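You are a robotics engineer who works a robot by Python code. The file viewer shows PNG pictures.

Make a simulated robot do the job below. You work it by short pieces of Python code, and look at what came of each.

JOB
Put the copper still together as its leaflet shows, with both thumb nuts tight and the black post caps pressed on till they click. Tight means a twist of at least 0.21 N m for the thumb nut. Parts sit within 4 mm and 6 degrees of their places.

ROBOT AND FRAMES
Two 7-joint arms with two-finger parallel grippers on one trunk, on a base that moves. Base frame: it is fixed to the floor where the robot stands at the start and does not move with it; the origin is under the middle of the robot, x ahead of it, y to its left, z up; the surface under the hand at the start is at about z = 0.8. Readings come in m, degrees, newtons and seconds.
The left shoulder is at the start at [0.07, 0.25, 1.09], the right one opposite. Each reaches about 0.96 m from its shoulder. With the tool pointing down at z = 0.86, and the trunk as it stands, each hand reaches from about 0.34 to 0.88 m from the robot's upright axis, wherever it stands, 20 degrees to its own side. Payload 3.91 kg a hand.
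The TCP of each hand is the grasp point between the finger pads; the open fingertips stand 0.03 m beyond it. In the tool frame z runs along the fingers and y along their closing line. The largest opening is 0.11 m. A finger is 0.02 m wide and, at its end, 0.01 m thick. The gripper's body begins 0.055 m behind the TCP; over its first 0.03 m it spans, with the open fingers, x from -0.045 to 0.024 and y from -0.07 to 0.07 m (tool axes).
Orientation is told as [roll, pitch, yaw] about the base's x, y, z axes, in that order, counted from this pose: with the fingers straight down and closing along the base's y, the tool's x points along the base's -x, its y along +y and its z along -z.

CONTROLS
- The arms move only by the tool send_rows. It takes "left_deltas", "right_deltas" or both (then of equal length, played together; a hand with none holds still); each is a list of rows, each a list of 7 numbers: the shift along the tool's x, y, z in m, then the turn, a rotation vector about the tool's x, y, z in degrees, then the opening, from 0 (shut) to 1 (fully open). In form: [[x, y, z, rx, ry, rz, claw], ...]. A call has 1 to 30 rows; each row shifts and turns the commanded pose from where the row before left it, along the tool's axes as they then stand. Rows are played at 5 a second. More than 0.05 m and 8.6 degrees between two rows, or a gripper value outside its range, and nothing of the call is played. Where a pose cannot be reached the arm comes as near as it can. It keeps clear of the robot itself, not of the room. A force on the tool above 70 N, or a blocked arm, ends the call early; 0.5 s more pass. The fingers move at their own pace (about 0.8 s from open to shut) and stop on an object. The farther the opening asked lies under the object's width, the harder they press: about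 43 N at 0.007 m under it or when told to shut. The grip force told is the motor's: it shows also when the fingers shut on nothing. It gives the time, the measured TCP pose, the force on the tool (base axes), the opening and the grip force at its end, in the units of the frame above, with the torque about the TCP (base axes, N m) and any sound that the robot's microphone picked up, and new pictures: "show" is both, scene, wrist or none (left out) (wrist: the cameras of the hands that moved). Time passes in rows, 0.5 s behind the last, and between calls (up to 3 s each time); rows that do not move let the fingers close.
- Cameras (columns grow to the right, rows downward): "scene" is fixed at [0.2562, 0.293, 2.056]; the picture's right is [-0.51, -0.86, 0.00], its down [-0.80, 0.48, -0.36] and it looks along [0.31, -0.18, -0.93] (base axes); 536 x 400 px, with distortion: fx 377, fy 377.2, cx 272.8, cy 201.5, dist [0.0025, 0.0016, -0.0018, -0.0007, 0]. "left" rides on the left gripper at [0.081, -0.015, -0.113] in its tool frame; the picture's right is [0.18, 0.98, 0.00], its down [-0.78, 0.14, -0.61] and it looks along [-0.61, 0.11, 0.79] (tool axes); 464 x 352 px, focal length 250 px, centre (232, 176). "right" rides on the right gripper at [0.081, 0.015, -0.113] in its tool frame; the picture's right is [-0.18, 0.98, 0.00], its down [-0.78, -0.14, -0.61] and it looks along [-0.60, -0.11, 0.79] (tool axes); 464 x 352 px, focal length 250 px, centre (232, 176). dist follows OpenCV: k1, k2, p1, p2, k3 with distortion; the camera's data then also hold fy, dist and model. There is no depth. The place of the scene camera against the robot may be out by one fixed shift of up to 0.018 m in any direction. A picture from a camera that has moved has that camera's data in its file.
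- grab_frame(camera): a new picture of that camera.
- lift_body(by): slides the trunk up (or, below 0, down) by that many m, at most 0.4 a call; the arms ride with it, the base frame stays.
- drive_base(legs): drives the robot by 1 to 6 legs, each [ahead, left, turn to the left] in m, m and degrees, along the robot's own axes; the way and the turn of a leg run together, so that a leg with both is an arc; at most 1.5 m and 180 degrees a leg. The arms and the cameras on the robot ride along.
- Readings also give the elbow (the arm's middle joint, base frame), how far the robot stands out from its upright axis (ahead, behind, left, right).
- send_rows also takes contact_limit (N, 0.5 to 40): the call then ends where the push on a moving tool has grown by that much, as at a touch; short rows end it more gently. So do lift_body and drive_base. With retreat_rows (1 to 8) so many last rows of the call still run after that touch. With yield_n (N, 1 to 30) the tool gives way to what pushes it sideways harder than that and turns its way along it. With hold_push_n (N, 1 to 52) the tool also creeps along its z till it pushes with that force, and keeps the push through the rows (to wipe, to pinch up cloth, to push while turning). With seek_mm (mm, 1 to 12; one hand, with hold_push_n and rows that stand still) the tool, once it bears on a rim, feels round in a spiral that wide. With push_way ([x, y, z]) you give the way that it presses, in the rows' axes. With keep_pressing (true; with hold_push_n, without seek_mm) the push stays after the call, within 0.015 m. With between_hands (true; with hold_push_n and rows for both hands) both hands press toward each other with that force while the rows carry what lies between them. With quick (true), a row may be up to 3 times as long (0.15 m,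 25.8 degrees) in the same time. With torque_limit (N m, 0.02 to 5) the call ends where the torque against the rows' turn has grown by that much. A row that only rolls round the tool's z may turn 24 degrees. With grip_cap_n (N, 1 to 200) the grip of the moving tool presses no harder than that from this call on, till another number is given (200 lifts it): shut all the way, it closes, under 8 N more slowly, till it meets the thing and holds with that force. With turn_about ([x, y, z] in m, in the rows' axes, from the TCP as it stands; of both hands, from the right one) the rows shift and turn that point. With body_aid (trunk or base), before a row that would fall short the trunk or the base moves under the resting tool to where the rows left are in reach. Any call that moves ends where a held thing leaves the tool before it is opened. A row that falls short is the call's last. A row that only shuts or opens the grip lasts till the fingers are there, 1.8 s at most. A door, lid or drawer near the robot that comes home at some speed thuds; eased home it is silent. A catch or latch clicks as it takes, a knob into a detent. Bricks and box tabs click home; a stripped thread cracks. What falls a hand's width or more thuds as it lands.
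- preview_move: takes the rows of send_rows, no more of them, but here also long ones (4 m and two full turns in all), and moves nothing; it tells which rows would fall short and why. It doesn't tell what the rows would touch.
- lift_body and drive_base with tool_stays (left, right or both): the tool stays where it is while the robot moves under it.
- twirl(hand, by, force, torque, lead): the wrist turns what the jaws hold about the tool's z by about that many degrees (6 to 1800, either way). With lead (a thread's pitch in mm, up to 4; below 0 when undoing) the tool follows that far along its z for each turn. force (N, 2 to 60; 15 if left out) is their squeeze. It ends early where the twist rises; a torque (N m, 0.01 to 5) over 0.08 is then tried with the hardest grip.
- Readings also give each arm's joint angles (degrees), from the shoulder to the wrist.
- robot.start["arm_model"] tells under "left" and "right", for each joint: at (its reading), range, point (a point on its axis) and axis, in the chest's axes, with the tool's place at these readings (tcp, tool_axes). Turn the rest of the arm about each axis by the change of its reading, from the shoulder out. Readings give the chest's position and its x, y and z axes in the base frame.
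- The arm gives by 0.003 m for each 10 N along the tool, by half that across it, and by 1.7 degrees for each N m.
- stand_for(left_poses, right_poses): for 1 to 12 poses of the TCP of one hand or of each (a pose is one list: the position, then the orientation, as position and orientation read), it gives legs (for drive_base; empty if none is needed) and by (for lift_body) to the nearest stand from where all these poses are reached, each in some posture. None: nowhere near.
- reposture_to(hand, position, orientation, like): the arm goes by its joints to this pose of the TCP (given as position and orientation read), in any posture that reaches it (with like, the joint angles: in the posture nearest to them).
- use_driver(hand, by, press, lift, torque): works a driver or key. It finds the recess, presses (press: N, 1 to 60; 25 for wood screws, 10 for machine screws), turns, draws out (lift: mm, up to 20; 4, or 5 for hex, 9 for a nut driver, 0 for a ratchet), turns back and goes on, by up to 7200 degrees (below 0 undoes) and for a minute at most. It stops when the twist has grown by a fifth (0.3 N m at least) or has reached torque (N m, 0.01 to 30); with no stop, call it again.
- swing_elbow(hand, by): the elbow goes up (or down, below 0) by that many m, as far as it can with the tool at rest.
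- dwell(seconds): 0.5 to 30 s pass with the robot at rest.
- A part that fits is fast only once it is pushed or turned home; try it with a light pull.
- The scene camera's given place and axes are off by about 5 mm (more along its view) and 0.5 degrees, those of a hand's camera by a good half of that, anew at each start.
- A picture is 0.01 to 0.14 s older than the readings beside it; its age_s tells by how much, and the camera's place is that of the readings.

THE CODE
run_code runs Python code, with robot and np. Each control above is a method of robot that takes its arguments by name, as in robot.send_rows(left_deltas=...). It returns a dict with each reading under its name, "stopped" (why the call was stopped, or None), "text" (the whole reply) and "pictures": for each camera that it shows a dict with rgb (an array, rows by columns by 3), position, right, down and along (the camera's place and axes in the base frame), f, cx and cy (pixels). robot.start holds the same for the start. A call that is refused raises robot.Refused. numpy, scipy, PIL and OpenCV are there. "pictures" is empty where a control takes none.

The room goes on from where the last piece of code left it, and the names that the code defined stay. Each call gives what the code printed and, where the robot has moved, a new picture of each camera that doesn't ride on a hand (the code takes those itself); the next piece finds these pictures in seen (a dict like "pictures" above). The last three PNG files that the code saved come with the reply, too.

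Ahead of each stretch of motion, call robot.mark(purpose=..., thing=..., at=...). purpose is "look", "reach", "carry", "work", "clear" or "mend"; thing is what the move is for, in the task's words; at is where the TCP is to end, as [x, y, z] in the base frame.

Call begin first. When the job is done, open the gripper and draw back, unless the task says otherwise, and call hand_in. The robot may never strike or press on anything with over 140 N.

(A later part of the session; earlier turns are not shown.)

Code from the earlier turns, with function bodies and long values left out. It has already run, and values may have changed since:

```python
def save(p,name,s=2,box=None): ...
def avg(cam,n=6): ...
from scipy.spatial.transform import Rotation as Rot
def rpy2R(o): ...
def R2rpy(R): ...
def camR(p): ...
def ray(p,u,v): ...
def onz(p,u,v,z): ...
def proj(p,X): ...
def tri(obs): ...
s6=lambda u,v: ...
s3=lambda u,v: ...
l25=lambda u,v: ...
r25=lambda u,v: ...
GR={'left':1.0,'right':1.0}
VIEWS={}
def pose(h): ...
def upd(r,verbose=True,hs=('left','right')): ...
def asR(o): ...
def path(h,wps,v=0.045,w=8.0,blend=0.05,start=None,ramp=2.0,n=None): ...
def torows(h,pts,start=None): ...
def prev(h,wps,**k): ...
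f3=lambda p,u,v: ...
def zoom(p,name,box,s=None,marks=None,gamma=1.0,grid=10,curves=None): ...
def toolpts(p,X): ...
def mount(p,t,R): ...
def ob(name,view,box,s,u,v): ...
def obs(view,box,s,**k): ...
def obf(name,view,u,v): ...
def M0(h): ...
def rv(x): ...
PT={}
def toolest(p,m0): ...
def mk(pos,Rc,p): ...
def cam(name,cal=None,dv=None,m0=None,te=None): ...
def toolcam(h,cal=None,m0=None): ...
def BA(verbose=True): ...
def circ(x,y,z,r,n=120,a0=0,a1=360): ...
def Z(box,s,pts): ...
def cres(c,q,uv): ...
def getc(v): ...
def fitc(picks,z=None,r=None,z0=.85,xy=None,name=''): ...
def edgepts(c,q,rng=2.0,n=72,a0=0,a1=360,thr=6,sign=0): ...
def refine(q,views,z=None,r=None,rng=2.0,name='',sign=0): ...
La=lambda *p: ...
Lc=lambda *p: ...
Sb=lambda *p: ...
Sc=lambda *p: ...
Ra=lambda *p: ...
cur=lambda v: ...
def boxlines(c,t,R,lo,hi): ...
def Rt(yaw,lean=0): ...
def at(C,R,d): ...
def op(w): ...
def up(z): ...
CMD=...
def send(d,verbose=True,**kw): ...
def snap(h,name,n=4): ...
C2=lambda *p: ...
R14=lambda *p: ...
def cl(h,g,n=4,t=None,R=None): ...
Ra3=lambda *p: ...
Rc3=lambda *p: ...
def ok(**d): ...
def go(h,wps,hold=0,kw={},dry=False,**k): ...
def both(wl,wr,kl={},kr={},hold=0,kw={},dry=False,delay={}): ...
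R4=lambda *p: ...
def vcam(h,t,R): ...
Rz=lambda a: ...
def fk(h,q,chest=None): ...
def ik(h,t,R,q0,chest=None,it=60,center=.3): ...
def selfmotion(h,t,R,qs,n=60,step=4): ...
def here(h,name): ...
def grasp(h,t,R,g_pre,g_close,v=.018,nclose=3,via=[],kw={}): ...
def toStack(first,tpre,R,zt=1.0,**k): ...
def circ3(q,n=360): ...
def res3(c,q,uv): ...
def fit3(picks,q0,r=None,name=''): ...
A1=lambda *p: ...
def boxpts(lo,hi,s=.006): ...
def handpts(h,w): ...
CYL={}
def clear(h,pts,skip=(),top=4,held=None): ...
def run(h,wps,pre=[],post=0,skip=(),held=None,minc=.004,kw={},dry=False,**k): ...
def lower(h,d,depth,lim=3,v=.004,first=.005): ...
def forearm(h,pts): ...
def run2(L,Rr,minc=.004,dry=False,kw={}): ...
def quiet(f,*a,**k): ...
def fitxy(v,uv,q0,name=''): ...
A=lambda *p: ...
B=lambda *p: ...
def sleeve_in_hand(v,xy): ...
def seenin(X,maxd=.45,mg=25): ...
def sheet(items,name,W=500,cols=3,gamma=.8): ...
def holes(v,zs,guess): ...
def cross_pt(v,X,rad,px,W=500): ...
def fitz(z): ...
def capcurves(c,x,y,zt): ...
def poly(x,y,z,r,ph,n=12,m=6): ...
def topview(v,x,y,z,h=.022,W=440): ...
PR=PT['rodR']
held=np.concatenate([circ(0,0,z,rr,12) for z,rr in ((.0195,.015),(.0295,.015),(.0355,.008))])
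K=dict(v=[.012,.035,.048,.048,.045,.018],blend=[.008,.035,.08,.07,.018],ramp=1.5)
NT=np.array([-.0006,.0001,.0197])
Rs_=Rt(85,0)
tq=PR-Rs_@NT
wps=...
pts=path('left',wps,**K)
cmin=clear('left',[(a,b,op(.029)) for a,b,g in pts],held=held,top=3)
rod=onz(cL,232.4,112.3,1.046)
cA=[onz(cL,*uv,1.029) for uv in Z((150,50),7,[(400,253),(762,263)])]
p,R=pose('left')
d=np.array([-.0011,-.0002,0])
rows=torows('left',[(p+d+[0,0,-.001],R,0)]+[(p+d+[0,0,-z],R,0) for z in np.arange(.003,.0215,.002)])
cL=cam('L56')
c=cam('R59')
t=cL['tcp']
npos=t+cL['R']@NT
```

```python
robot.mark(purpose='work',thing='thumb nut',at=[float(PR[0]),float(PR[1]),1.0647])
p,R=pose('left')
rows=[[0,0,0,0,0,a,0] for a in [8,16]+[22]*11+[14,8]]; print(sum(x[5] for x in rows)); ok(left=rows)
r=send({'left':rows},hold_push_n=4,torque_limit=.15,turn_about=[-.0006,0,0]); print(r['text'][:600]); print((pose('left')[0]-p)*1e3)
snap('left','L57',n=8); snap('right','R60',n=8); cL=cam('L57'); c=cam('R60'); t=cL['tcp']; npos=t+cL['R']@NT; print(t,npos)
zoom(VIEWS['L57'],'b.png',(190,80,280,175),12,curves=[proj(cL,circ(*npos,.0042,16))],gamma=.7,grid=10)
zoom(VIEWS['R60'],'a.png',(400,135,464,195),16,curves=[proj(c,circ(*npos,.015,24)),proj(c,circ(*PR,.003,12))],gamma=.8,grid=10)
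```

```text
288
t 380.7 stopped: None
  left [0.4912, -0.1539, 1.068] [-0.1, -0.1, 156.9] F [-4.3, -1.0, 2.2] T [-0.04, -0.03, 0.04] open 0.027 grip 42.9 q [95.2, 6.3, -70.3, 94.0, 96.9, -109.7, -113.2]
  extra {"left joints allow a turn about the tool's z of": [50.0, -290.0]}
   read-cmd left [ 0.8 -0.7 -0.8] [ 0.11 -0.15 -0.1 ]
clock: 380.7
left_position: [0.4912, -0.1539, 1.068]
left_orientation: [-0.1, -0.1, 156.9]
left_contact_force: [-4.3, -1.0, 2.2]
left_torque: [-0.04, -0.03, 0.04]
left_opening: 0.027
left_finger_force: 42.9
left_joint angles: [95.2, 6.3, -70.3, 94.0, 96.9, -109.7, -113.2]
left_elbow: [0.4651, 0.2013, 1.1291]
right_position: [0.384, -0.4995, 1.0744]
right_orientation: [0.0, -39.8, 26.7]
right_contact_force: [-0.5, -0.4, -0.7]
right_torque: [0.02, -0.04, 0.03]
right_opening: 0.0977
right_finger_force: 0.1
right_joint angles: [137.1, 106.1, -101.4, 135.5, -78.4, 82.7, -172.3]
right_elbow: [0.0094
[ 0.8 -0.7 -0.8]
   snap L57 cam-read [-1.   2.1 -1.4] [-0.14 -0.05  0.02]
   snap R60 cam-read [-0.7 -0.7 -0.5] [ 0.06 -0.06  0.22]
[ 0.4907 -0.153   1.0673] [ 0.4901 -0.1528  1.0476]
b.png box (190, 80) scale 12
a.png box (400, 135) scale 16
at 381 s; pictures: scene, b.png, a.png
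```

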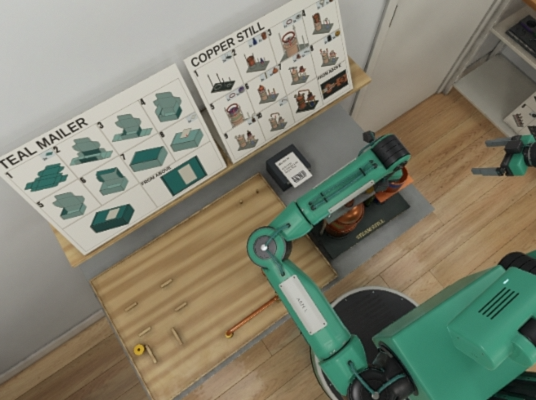

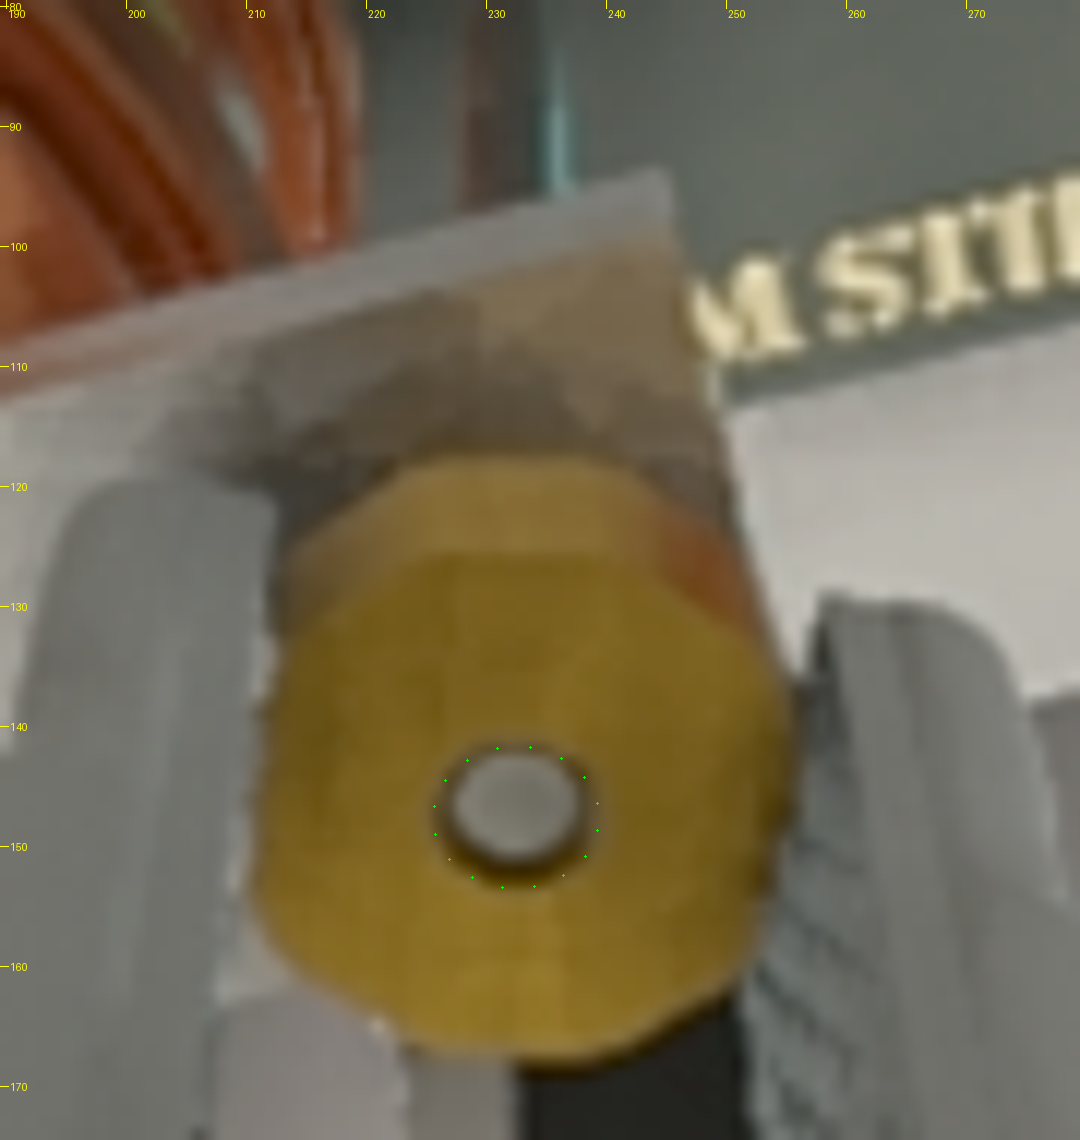

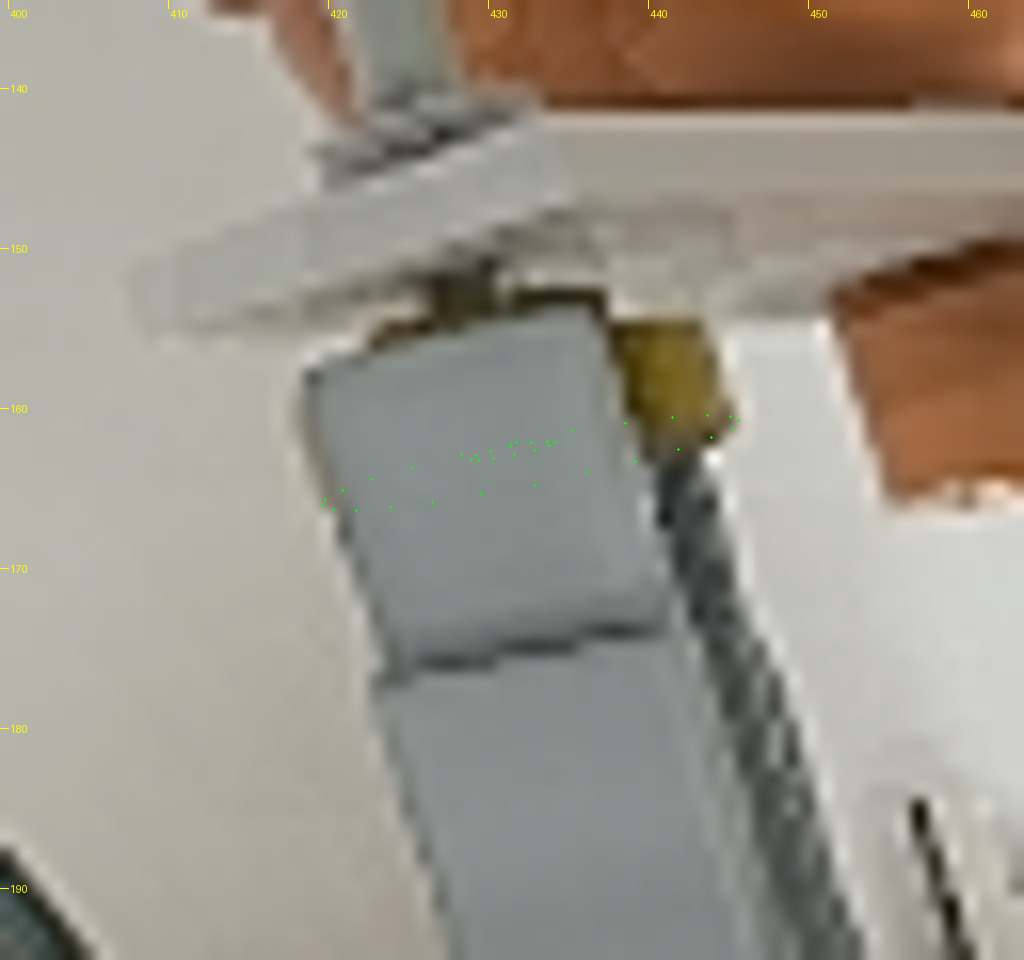

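```python
p,R=pose('left')
r=robot.twirl(hand='left',by=1260,force=15,torque=.30,lead=1.25); upd(r,True,('left',)); print(r['text']); print((pose('left')[0]-p)*1e3)
CMD['left']=pose('left'); GR['left']=op(r['left_opening'])
snap('left','L58',n=8); snap('right','R61',n=8); cL=cam('L58'); c=cam('R61'); t=cL['tcp']; npos=t+cL['R']@NT; print(t,npos)
zoom(VIEWS['L58'],'b.png',(190,80,280,175),12,curves=[proj(cL,circ(*npos,.0042,16))],gamma=.7,grid=10)
zoom(VIEWS['R61'],'a.png',(400,135,464,195),16,curves=[proj(c,circ(*npos,.015,24)),proj(c,circ(*PR,.003,12))],gamma=.8,grid=10)
```

```text
t 446.6 stopped: None
  left [0.4893, -0.1532, 1.064] [-0.1, -0.4, 126.9] F [-0.1, -0.2, -0.5] T [0.01, 0.04, -0.02] open 0.0421 grip 0.1 q [90.8, 4.3, -64.8, 93.9, 92.8, -115.3, -142.7]
  extra {'left_mean force': [0.26, -0.16, -0.04], 'right_mean force': [0.05, 0.12, 0.0], 'fingers rolled': 1110.0, 'strokes': 7}
clock: 446.6
left_position: [0.4893, -0.1532, 1.064]
left_orientation: [-0.1, -0.4, 126.9]
left_contact_force: [-0.1, -0.2, -0.5]
left_mean force: [0.26, -0.16, -0.04]
left_torque: [0.01, 0.04, -0.02]
left_opening: 0.0421
left_finger_force: 0.1
left_joint angles: [90.8, 4.3, -64.8, 93.9, 92.8, -115.3, -142.7]
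left_elbow: [0.4719, 0.1827, 1.0961]
right_position: [0.3843, -0.4994, 1.0743]
right_orientation: [0.0, -39.8, 26.7]
right_contact_force: [0.0, -0.1, -0.1]
right_mean force: [0.05, 0.12, 0.0]
right_torque: [0.0, -0.01, 0.0]
right_opening: 0.0977
right_finger_force: 0.1
right_joint angles: [137.5, 105.5, -100.9, 135.2, -77.8, 83.3, -172.0]
right_elbow: [0.0121, -0.7204, 1.0166]
trunk travel left (down, up): [-0.524, 0.416]
robot x, y, heading: [-0.0005, -0.079, -0.0]
stands out: [0.577, 0.29, 0.328, 0.716]
chest position: [0.003, -0.08, 1.0825]
chest axes: [[1.0, 0.0, -0.0028], [0.0, 1.0, 0.002], [0.0028, -0.002, 1.0]]
fingers rolled: 1110.0
strokes: 7
[-1.9  0.7 -4. ]
   snap L58 cam-read [2.7 1.4 0.8] [-0.04  0.03 -0.03]
   snap R61 cam-read [-0.7 -0.6 -0.4] [ 0.04 -0.04  0.22]
[ 0.4906 -0.1525  1.0644] [ 0.4901 -0.152   1.0447]
b.png box (190, 80) scale 12
a.png box (400, 135) scale 16
at 447 s; pictures: scene, b.png, a.png
```

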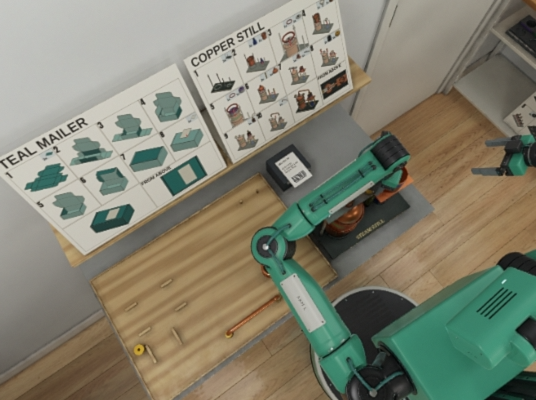

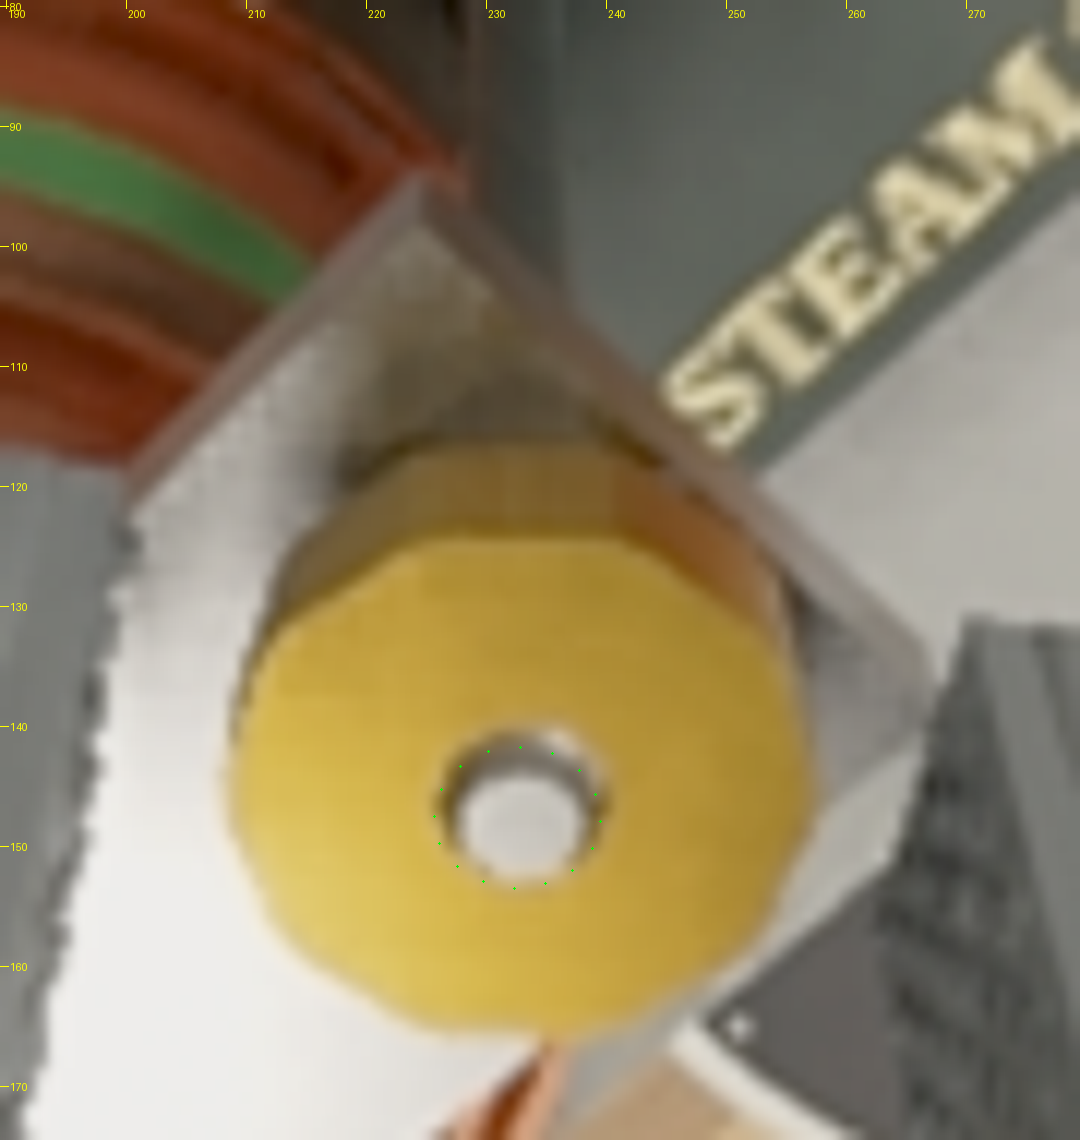

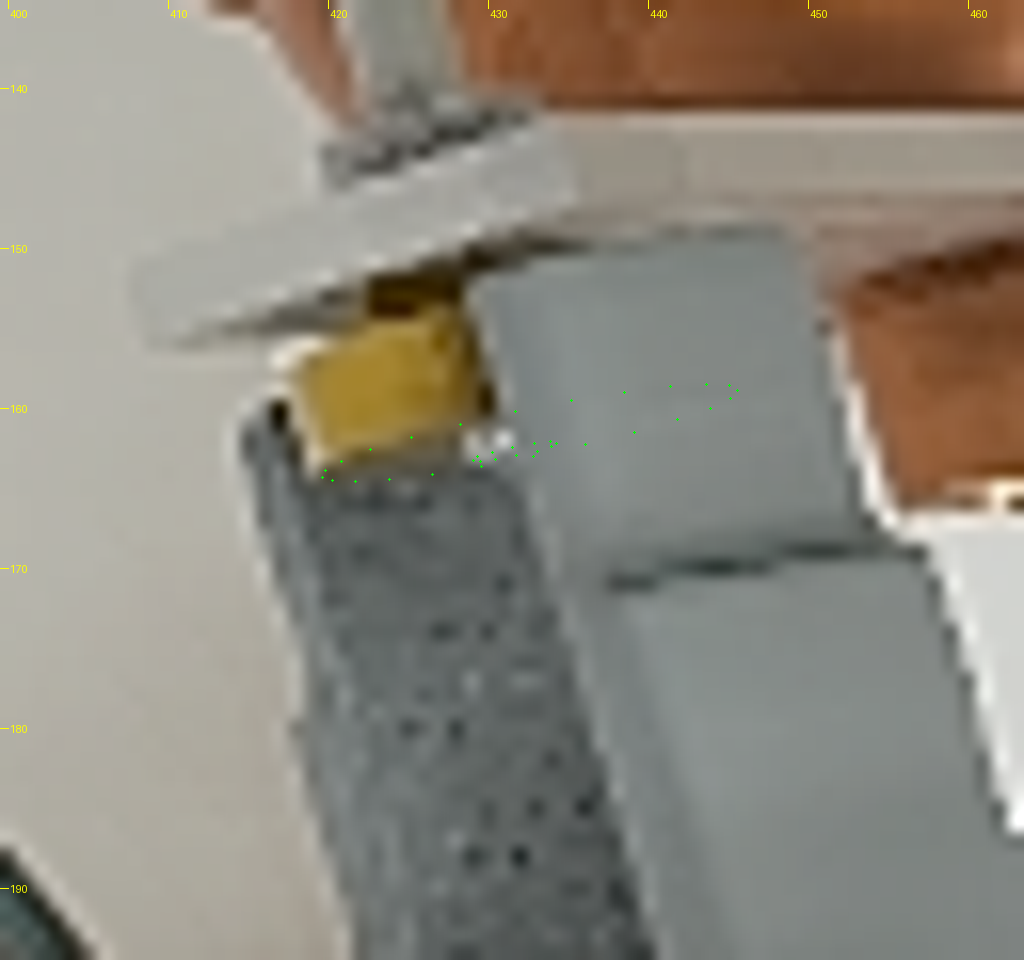

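```python
print({k:v for k,v in r.items() if k not in ('text','pictures') and not k.startswith(('left_','right_'))})
# nut top height from the size of its outline
uv=Z((190,80),12,[(425,540),(625,540),(775,640),(815,790),(750,960),(600,1035),(420,1030),(280,930),(222,790),(270,635)])
for z in (1.043,1.045,1.047):
    P=np.array([onz(cL,*u,z) for u in uv]); m=P.mean(0); print(z,m.round(4),np.linalg.norm(P-m,axis=1).mean().round(5))
print(proj(cL,[PR]))
```

```text
{'stopped': None, 'clock': 446.6, 'trunk travel left (down, up)': [-0.524, 0.416], 'robot x, y, heading': [-0.0005, -0.079, -0.0], 'stands out': [0.577, 0.29, 0.328, 0.716], 'chest position': [0.003, -0.08, 1.0825], 'chest axes': [[1.0, 0.0, -0.0028], [0.0, 1.0, 0.002], [0.0028, -0.002, 1.0]], 'fingers rolled': 1110.0, 'strokes': 7}
1.043 [ 0.4903 -0.1522  1.043 ] 0.01539
1.045 [ 0.4912 -0.153   1.045 ] 0.01516
1.047 [ 0.4921 -0.1539  1.047 ] 0.01492
[[232.6476 147.4863]]
at 447 s; pictures: none, as the robot has not moved
```

```python
r=send({'left':[[0,0,0,0,0,0,0]]*3})
p,R=pose('left')
rows=[[0,0,0,0,0,1.5,0]]*15; ok(left=rows)
r=send({'left':rows},torque_limit=.28); print(r['text'][:500]); print(np.degrees(Rot.from_matrix(R.T@pose('left')[1]).as_rotvec()))
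```

```text
t 447.6 stopped: None
  left [0.4894, -0.1537, 1.0641] [-0.1, -0.1, 126.9] F [2.1, -1.0, 0.8] T [0.01, 0.09, -0.03] open 0.0267 grip 42.5 q [90.8, 4.3, -64.7, 94.0, 92.7, -115.2, -142.6]
  extra {'left_mean force': [1.26, -0.84, -0.05], 'right_mean force': [0.28, -0.21, 0.09], "left joints allow a turn about the tool's z of": [30.0, -350.0]}
   read-cmd left [ 0.1 -0.5  0.1] [-0.24 -0.18  0.  ]
t 450.9 stopped: None
  left [0.4893, -0.1537, 1.064] [0.0, -0.3, 104.8] F [-0.1, -1.1, 0.0] T [-0.04, -0.03, 0.0] open 0.0267 grip 43.0 q [100.4, 7.7, -75.8, 94.0, 101.6, -104.6, -166.3]
  extra {"left joints allow a turn about the tool's z of": [0.0, -360.0]}
   read-cmd left [ 0.  -0.5  0. ] [-0.09 -0.09  0.4 ]
clock: 450.9
left_position: [0.4893, -0.1537, 1.064]
left_orientation: [0.0, -0.3, 104.8]
left_contact_force: [-0.1, -1.1, 0.0]
left_torque: [-0.04, -0.03, 0.0]
left_opening: 0.0267
left_finger_force: 43.0
left_joint angles: [100.4, 7.7, -75.8, 94.0, 101.6, -104.6, -166.3]
left_elbow: [0.4641, 0.2082, 1.157]
right_position: [0.3842, -0.4998, 1.0742]
right_orientation: [0.1, -39.8, 26.7]
right_contact_force: [-0.1, 0.6, -0.1]
right_torque: [0.0, 0.01, 0.04]
right_opening: 0.0977
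right_finger_forc
[-0.0216 -0.1782 22.1   ]
at 451 s; pictures: scene
```

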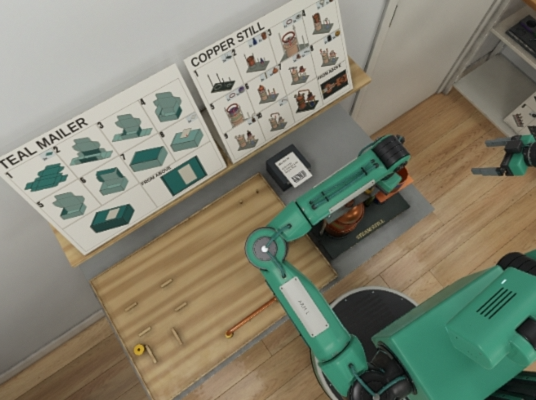

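```python
p,R=pose('left')
r=robot.twirl(hand='left',by=720,force=15,torque=.30,lead=1.25); upd(r,True,('left',)); print({k:v for k,v in r.items() if k not in ('text','pictures') and not k.startswith(('left_','right_'))}); print((pose('left')[0]-p)*1e3)
CMD['left']=pose('left'); GR['left']=op(r['left_opening'])
snap('left','L59',n=8); snap('right','R62',n=8); cL=cam('L59'); c=cam('R62'); t=cL['tcp']; npos=t+cL['R']@NT; print(t,npos)
zoom(VIEWS['L59'],'b.png',(190,80,280,175),12,curves=[proj(cL,circ(*npos,.0042,16))],gamma=.7,grid=10)
zoom(VIEWS['R62'],'a.png',(400,135,464,195),16,curves=[proj(c,circ(*PR,.003,12))],gamma=.8,grid=10)
```

```text
t 508.1 stopped: the twist at the wrist rose to the torque asked for
  left [0.491, -0.1541, 1.0654] [-0.2, 0.0, -72.4] F [-0.1, -0.1, 0.1] T [-0.04, -0.02, -0.01] open 0.0428 grip 0.1 q [90.2, 4.0, -63.6, 93.9, 92.2, -116.2, 18.1]
  extra {'left_mean force': [-0.01, -0.31, -0.02], 'right_mean force': [-0.1, 0.08, -0.04], 'fingers rolled': 596.0, 'strokes': 6}
{'stopped': 'the twist at the wrist rose to the torque asked for', 'clock': 508.1, 'trunk travel left (down, up)': [-0.517, 0.423], 'robot x, y, heading': [-0.0005, -0.079, -0.0], 'stands out': [0.552, 0.29, 0.326, 0.716], 'chest position': [0.0029, -0.0806, 1.0824], 'chest axes': [[1.0, 0.0, -0.0028], [0.0, 1.0, 0.002], [0.0028, -0.002, 1.0]], 'fingers rolled': 596.0, 'strokes': 6}
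[ 1.7 -0.4  1.4]
   snap L59 cam-read [-0.3  2.5  1. ] [-0.01 -0.04  0.1 ]
   snap R62 cam-read [-0.6 -0.6 -0.4] [ 0.04 -0.04  0.22]
[ 0.4909 -0.1529  1.0659] [ 0.4912 -0.1534  1.0462]
b.png box (190, 80) scale 12
a.png box (400, 135) scale 16
at 508 s; pictures: scene, b.png, a.png
```

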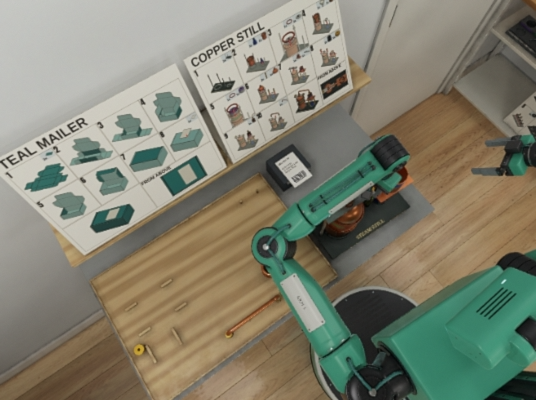

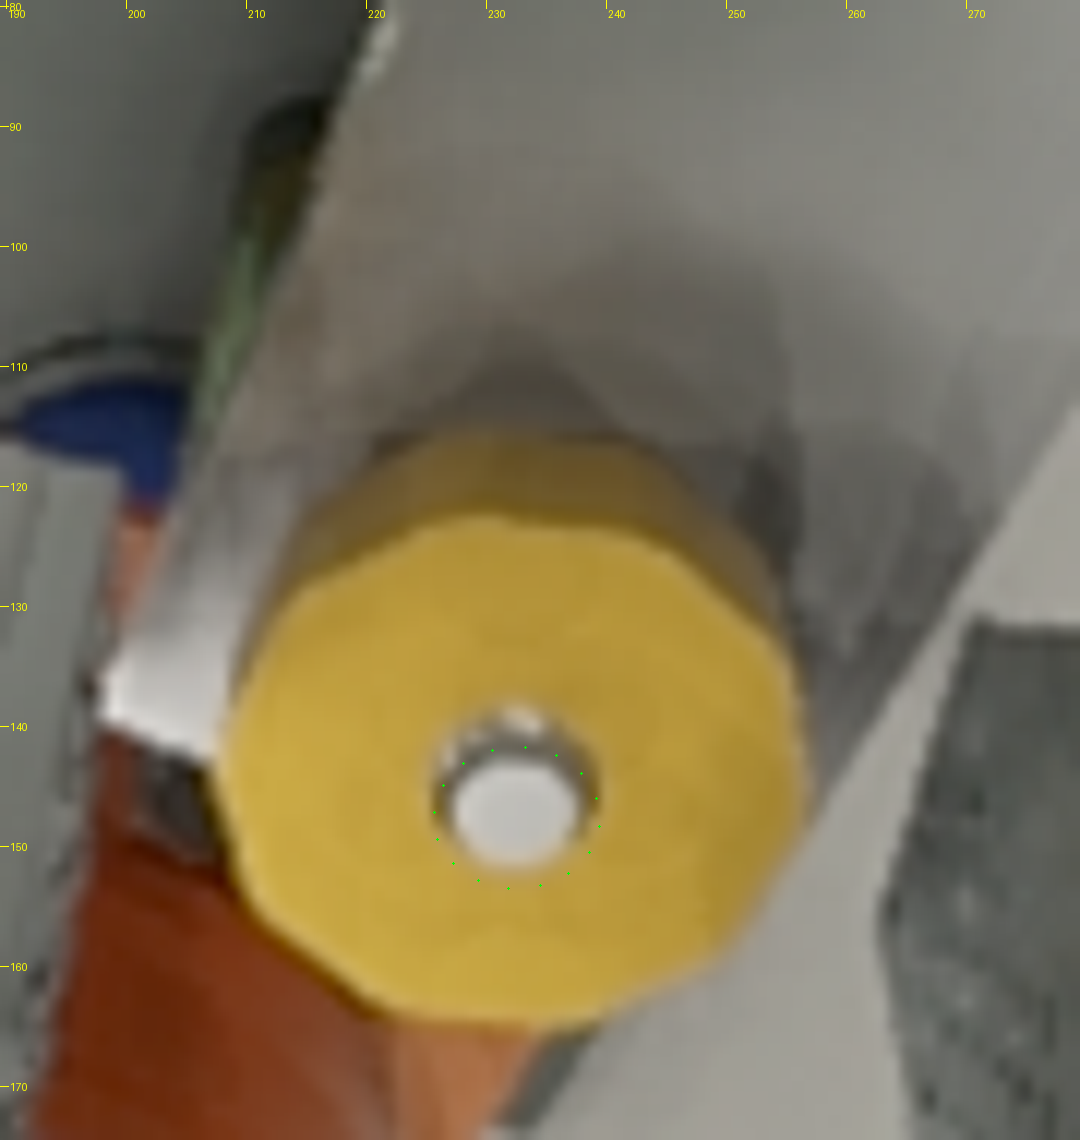

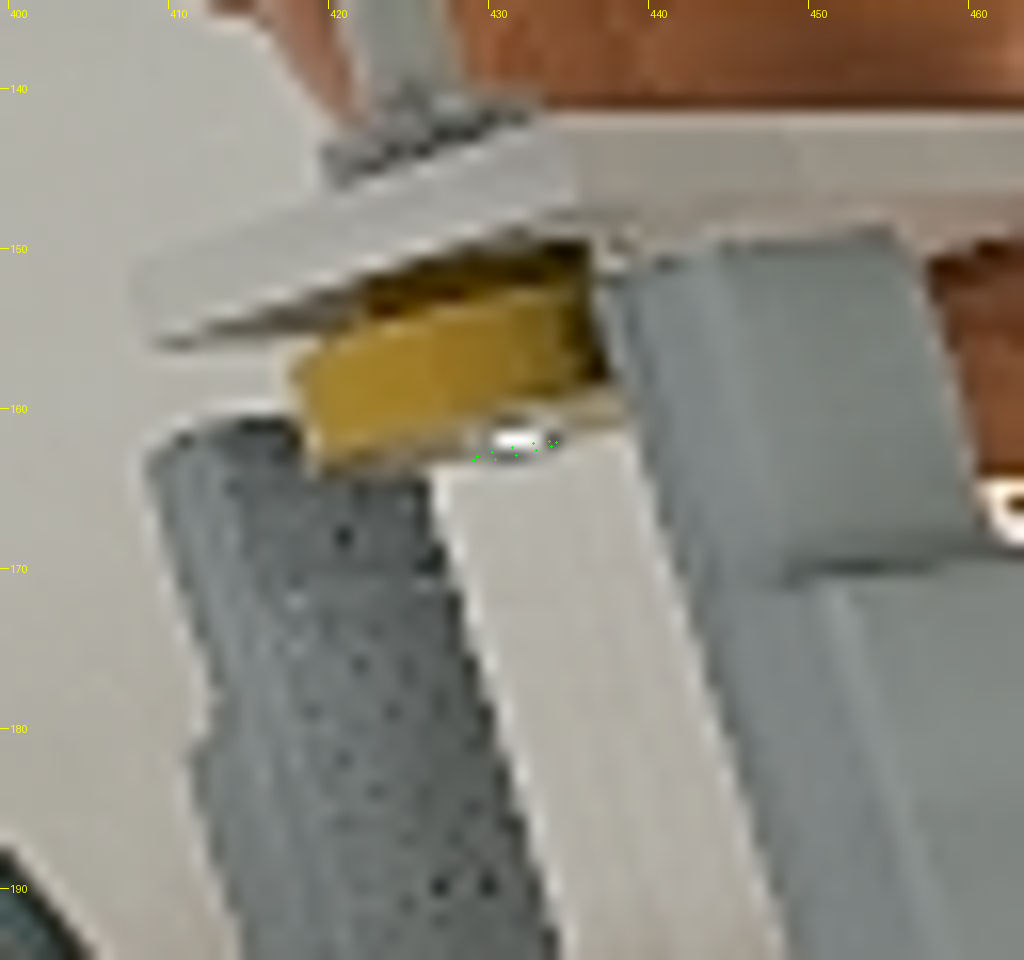

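```python
r=send({'left':[[0,0,0,0,0,0,0]]*3})
p,R=pose('left')
rows=[[0,0,0,0,0,.5,0]]*16
r=send({'left':rows},torque_limit=.27); print(np.degrees(Rot.from_matrix(R.T@pose('left')[1]).as_rotvec()))
```

```text
t 509.1 stopped: None
  left [0.49, -0.1511, 1.0657] [-0.1, -0.2, -72.0] F [-1.9, 2.8, -0.8] T [-0.03, 0.1, 0.22] open 0.027 grip 42.8 q [90.2, 4.0, -63.5, 94.1, 92.1, -116.1, 18.4]
  extra {'left_mean force': [-0.24, 0.64, 0.0], 'right_mean force': [-0.07, 0.01, 0.24], "left joints allow a turn about the tool's z of": [190.0, -150.0]}
   read-cmd left [-1.   3.   0.3] [-0.16 -0.16  0.4 ]
t 514.8 stopped: stopped in row 14 (left hand): the torque grew by the amount asked; the commanded pose is now the measured one
  left [0.4901, -0.1512, 1.0657] [-0.1, -0.2, -78.0] F [1.9, -0.1, 0.0] T [0.02, -0.16, 0.12] open 0.027 grip 42.9 q [102.7, 8.4, -78.5, 94.2, 103.7, -101.9, 10.5]
  extra {"left joints allow a turn about the tool's z of": [180.0, -200.0], 'stopped in row 14 (left hand)': 'the torque grew by the amount asked; the commanded pose is now the measured one'}
   read-cmd left [-0.9  2.9  0.3] [-0.15 -0.13  2.4 ]
[0.0209 0.0105 6.    ]
at 515 s; pictures: scene
```

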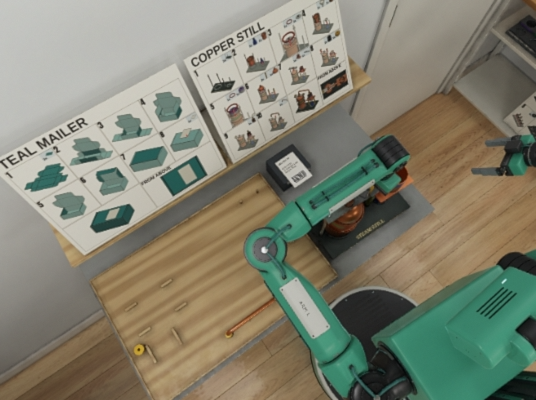

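```python
c6=cam('L46'); cs=np.array([onz(c6,*uv,.8235) for uv in Z((0,0),3,[(880,117),(830,92),(811,40),(940,100),(975,40)])])
n2=onz(c6,*Z((0,0),3,[(897,20)])[0],.8235)
ph=np.degrees(np.arctan2(cs[:,1]-n2[1],cs[:,0]-n2[0])); print(n2,ph%36,np.linalg.norm((cs-n2)[:,:2],axis=1))
print([onz(c6,*uv,.8165).round(4) for uv in Z((0,0),3,[(826,120),(808,152),(625,0),(530,0)])],[onz(c6,*uv,.8135).round(4) for uv in Z((0,0),3,[(1255,0),(1392,100)])])
CYL['nutR']=(.4905,-.1528,.015,1.029,1.046)
```

```text
[0.4627 0.6676 0.8235] [ 9.6462  4.5827  5.5731 15.381  18.674 ] [0.0152 0.0153 0.0152 0.016  0.0147]
[array([0.4628, 0.648 , 0.8165]), array([0.4631, 0.6415, 0.8165]), array([0.4197, 0.6453, 0.8165]), array([0.4047, 0.6366, 0.8165])] [array([0.52  , 0.7038, 0.8135]), array([0.558 , 0.7072, 0.8135])]
at 515 s; pictures: none, as the robot has not moved
```

```python
p,R=pose('left'); CMD['left']=(p,R); Rn=Rt(80,0); tn=np.array([n2[0],n2[1],.8445])
wps=[(p+[0,0,.05],R,op(.044)),((.485,.12,1.13),Rt(-20,0),op(.048)),((.466,.58,1.0),Rt(62,0),op(.048)),((tn[0],tn[1],.905),Rn,op(.046)),((tn[0],tn[1],.866),Rn,op(.046))]
K=dict(v=[.025,.048,.048,.04,.018],blend=[.025,.1,.07,.02],start=(p,R,op(.044)),ramp=1.5,w=8.2)
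pts=path('left',wps,**K); cmin=clear('left',pts,skip=('nutR','rodR','rodRc','bar0','bar1'),top=4); forearm('left',pts)
rows=[[0,0,0,0,0,0,op(.044)]]*2+torows('left',pts); print(len(rows)); ok(left=rows); assert len(rows)<=30 and cmin>.015
robot.mark(purpose='reach',thing='second thumb nut',at=tn.tolist())
r=send({'left':rows})
snap('left','L60',n=6); snap('right','R63',n=8); cL=cam('L60'); c=cam('R63'); t=cL['tcp']; print(t)
q=refine([*n2,.0041],['L60'],z=n2[2],rng=2.5,name='hole'); print(t,cL['R'].T@(q[:3]-t))
zoom(VIEWS['L60'],'b.png',(120,40,350,220),6,curves=[proj(cL,circ(*q,24)),proj(cL,poly(*q[:3],.015,8,10))],gamma=.8,grid=20)
zoom(VIEWS['R63'],'a.png',(400,135,464,195),16,gamma=.8,grid=10)
```

```text
clearance left [('bar2', 21, 'fing', 0), ('domeB', 34, 'fing', 0), ('neck', 37, 'fing', 3), ('bar3', 41, 'fing', 0)]
forearm left 130 ('rodL', 0) end q [  99.   87. -104.   75.   92.  -85.   67.] elbow [0.11 0.57 1.09]
28
t 521.6 stopped: None
  left [0.4654, 0.6661, 0.8672] [-0.2, 0.1, 79.9] F [0.0, -0.5, -0.3] T [0.0, -0.01, 0.01] open 0.0456 grip 0.2 q [94.4, 87.6, -98.5, 75.7, 91.3, -85.8, 68.0]
  extra {"left joints allow a turn about the tool's z of": [240.0, -100.0]}
   read-cmd left [ 2.7 -1.5  1.2] [-0.13 -0.18 -0.1 ]
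   snap L60 cam-read [-0.7  0.4  0.3] [-0.04  0.07  0.08]
   snap R63 cam-read [-0.9  0.9  0.3] [ 0.05 -0.08  0.08]
[0.465  0.6663 0.8673]
hole [0.4619 0.6672 0.8235 0.0042] med 0.08 72
[0.465  0.6663 0.8673] [-0.0005  0.0033  0.0438]
b.png box (120, 40) scale 6
a.png box (400, 135) scale 16
at 522 s; pictures: scene, b.png, a.png
```

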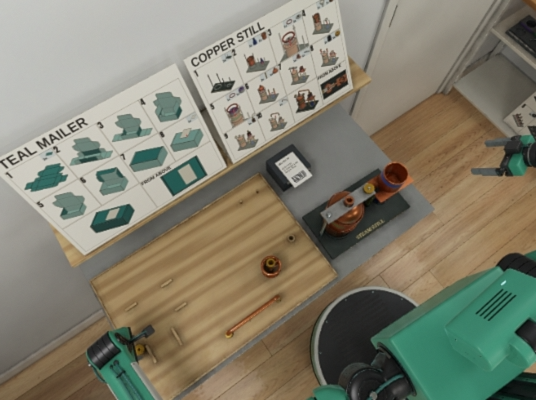

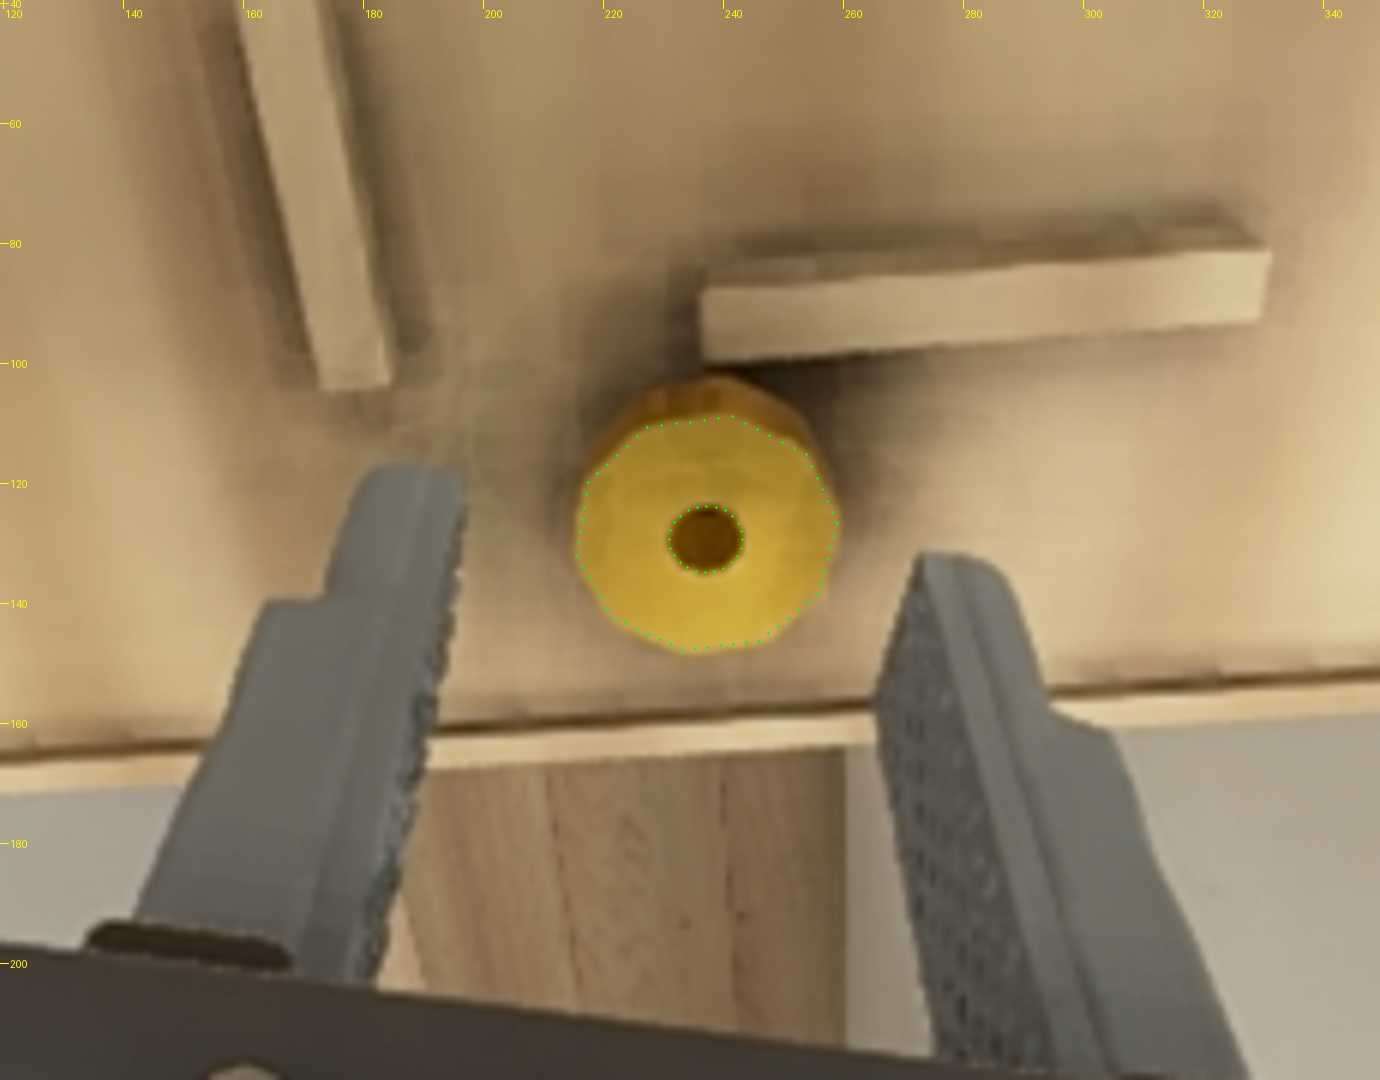

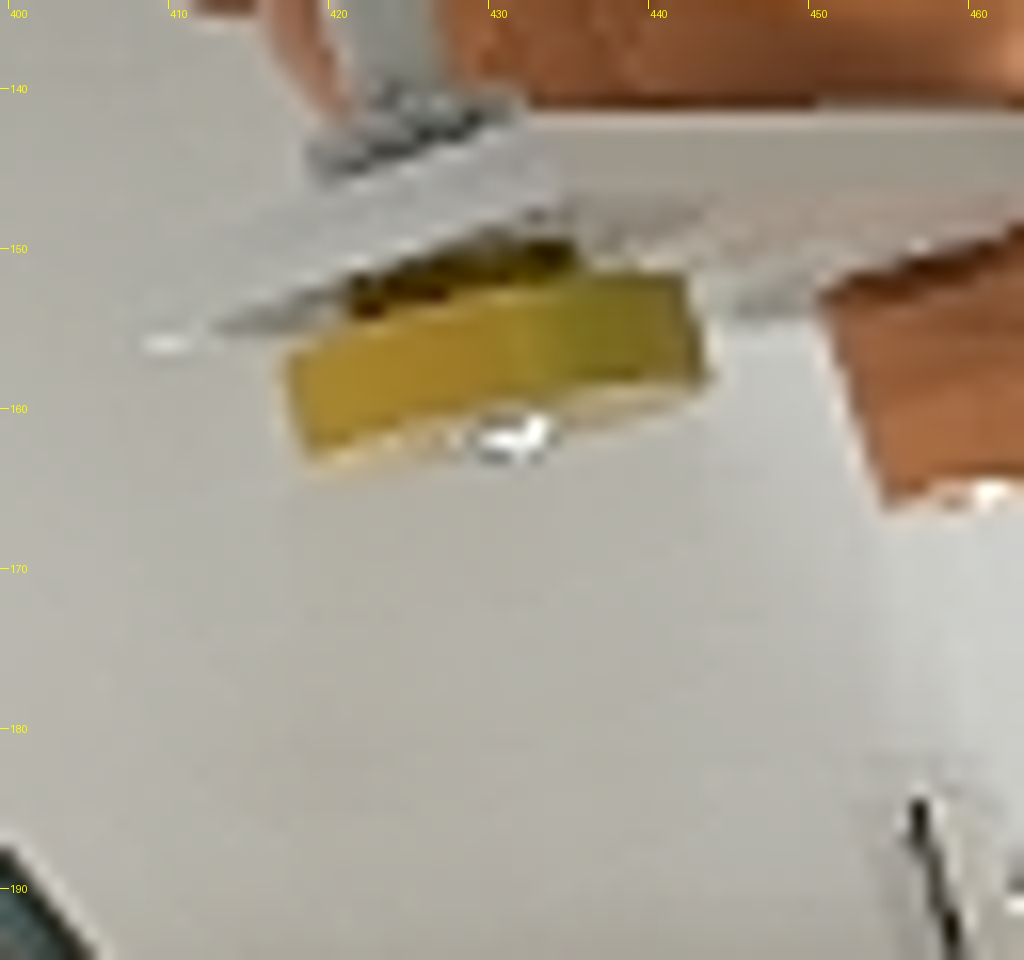

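```python
p,R=pose('left'); CMD['left']=(p,R); d=q[:3]-t; d[:2]*=.65; d[2]=.8443-t[2]
r=grasp('left',p+d,Rn,op(.039),0.0,v=.008)
snap('left','L61',n=6); cL=cam('L61'); t=cL['tcp']
q=refine([t[0],t[1],n2[2],.0041],['L61'],z=n2[2],rng=2,name='hole'); NT=cL['R'].T@(q[:3]-t); print(t,NT)
zoom(VIEWS['L61'],'b.png',(180,100,290,190),8,curves=[proj(cL,circ(*q,24))],gamma=.6,grid=20)
```

```text
t 523.8 stopped: None
  left [0.4625, 0.6675, 0.8436] [0.4, -0.1, 79.8] F [-0.1, -0.5, -0.4] T [-0.04, 0.01, -0.02] open 0.0289 grip 43.2 q [91.9, 87.5, -99.6, 75.5, 91.9, -82.9, 67.8]
  extra {'left_mean force': [0.15, 0.03, -0.22], 'right_mean force': [0.01, -0.04, 0.14], "left joints allow a turn about the tool's z of": [240.0, -100.0]}
   read-cmd left [-0.9  0.8 -0.6] [ 0.17  0.38 -0.2 ]
   snap L61 cam-read [ 0.6  1.3 -0.5] [-0.19  0.08  0.16]
hole [0.4625 0.6683 0.8235 0.0042] med 0.08 72
[0.4627 0.6681 0.8433] [-0.0002  0.0001  0.0198]
b.png box (180, 100) scale 8
at 524 s; pictures: scene, b.png
```

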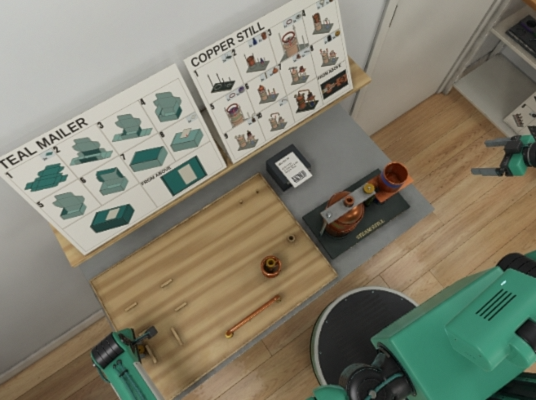

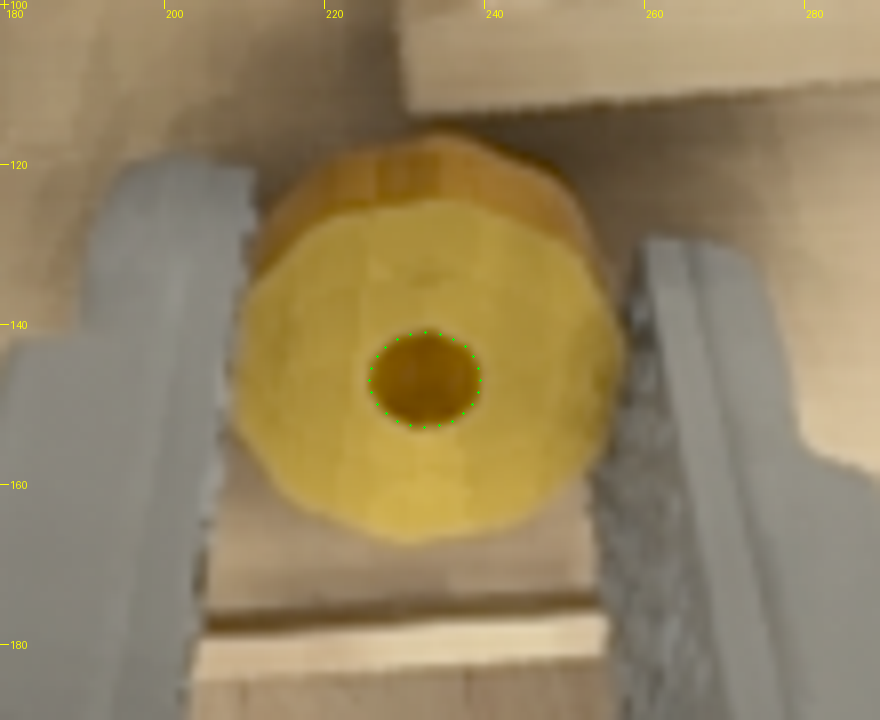

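```python
p,R=pose('left'); PL=PT['rodL']; Rs_=Rt(92,0); tq=PL-Rs_@NT
wps=[(p+[0,0,.05],R),((.47,.45,1.03),Rt(84,0)),((.48,.14,1.145),Rt(89,0)),((tq[0],tq[1],1.15),Rs_),((tq[0],tq[1],1.112),Rs_)]
K=dict(v=[.025,.048,.048,.04,.016],blend=[.03,.1,.08,.018],ramp=1.5)
pts=path('left',wps,**K); cmin=clear('left',[(a,b,op(.029)) for a,b,g in pts],held=held,top=3); forearm('left',pts); assert cmin>.015
rows=torows('left',pts); ok(left=rows)
robot.mark(purpose='carry',thing='second thumb nut',at=[float(tq[0]),float(tq[1]),1.069])
r=send({'left':rows})
snap('left','L62',n=8); cL=cam('L62'); t=cL['tcp']; print(t,R2rpy(cL['R']))
npos=t+cL['R']@NT
zoom(VIEWS['L62'],'b.png',(170,0,300,180),6,curves=[proj(cL,circ(*npos,.0042,16)),proj(cL,circ(*PL,.0029,16)),proj(cL,circ(*PL[:2],1.029,.0058,24)),proj(cL,circ(.4875,-.0802,1.052,.0125,48))],gamma=.8,grid=20)
zoom(VIEWS['L62'],'a.png',(215,92,250,127),26,curves=[proj(cL,circ(*PL,.0029,16))],gamma=1,grid=5)
```

```text
clearance left [('rodL', 31, 'held', 21), ('bar6', 48, 'held', 21), ('bar5', 48, 'held', 21)]
forearm left 203 ('rodL', 21) end q [118.  29. -91. 105. 117. -96. 170.] elbow [0.39 0.35 1.25]
t 529.3 stopped: None
  left [0.4849, -0.011, 1.1121] [-0.3, -0.1, 92.2] F [-0.1, -0.1, -0.8] T [0.02, 0.0, 0.03] open 0.0289 grip 42.7 q [124.9, 28.3, -98.4, 105.3, 121.2, -90.5, 167.1]
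  extra {"left joints allow a turn about the tool's z of": [350.0, -40.0]}
   read-cmd left [-0.6 -2.1 -2.6] [0.28 0.08 0.  ]
   snap L62 cam-read [-0.7  1.5 -0.4] [-0.06 -0.04  0.06]
[ 0.4845 -0.0103  1.1118] [-0.3201 -0.0621 92.2364]
b.png box (170, 0) scale 6
a.png box (215, 92) scale 26
at 529 s; pictures: scene, b.png, a.png
```

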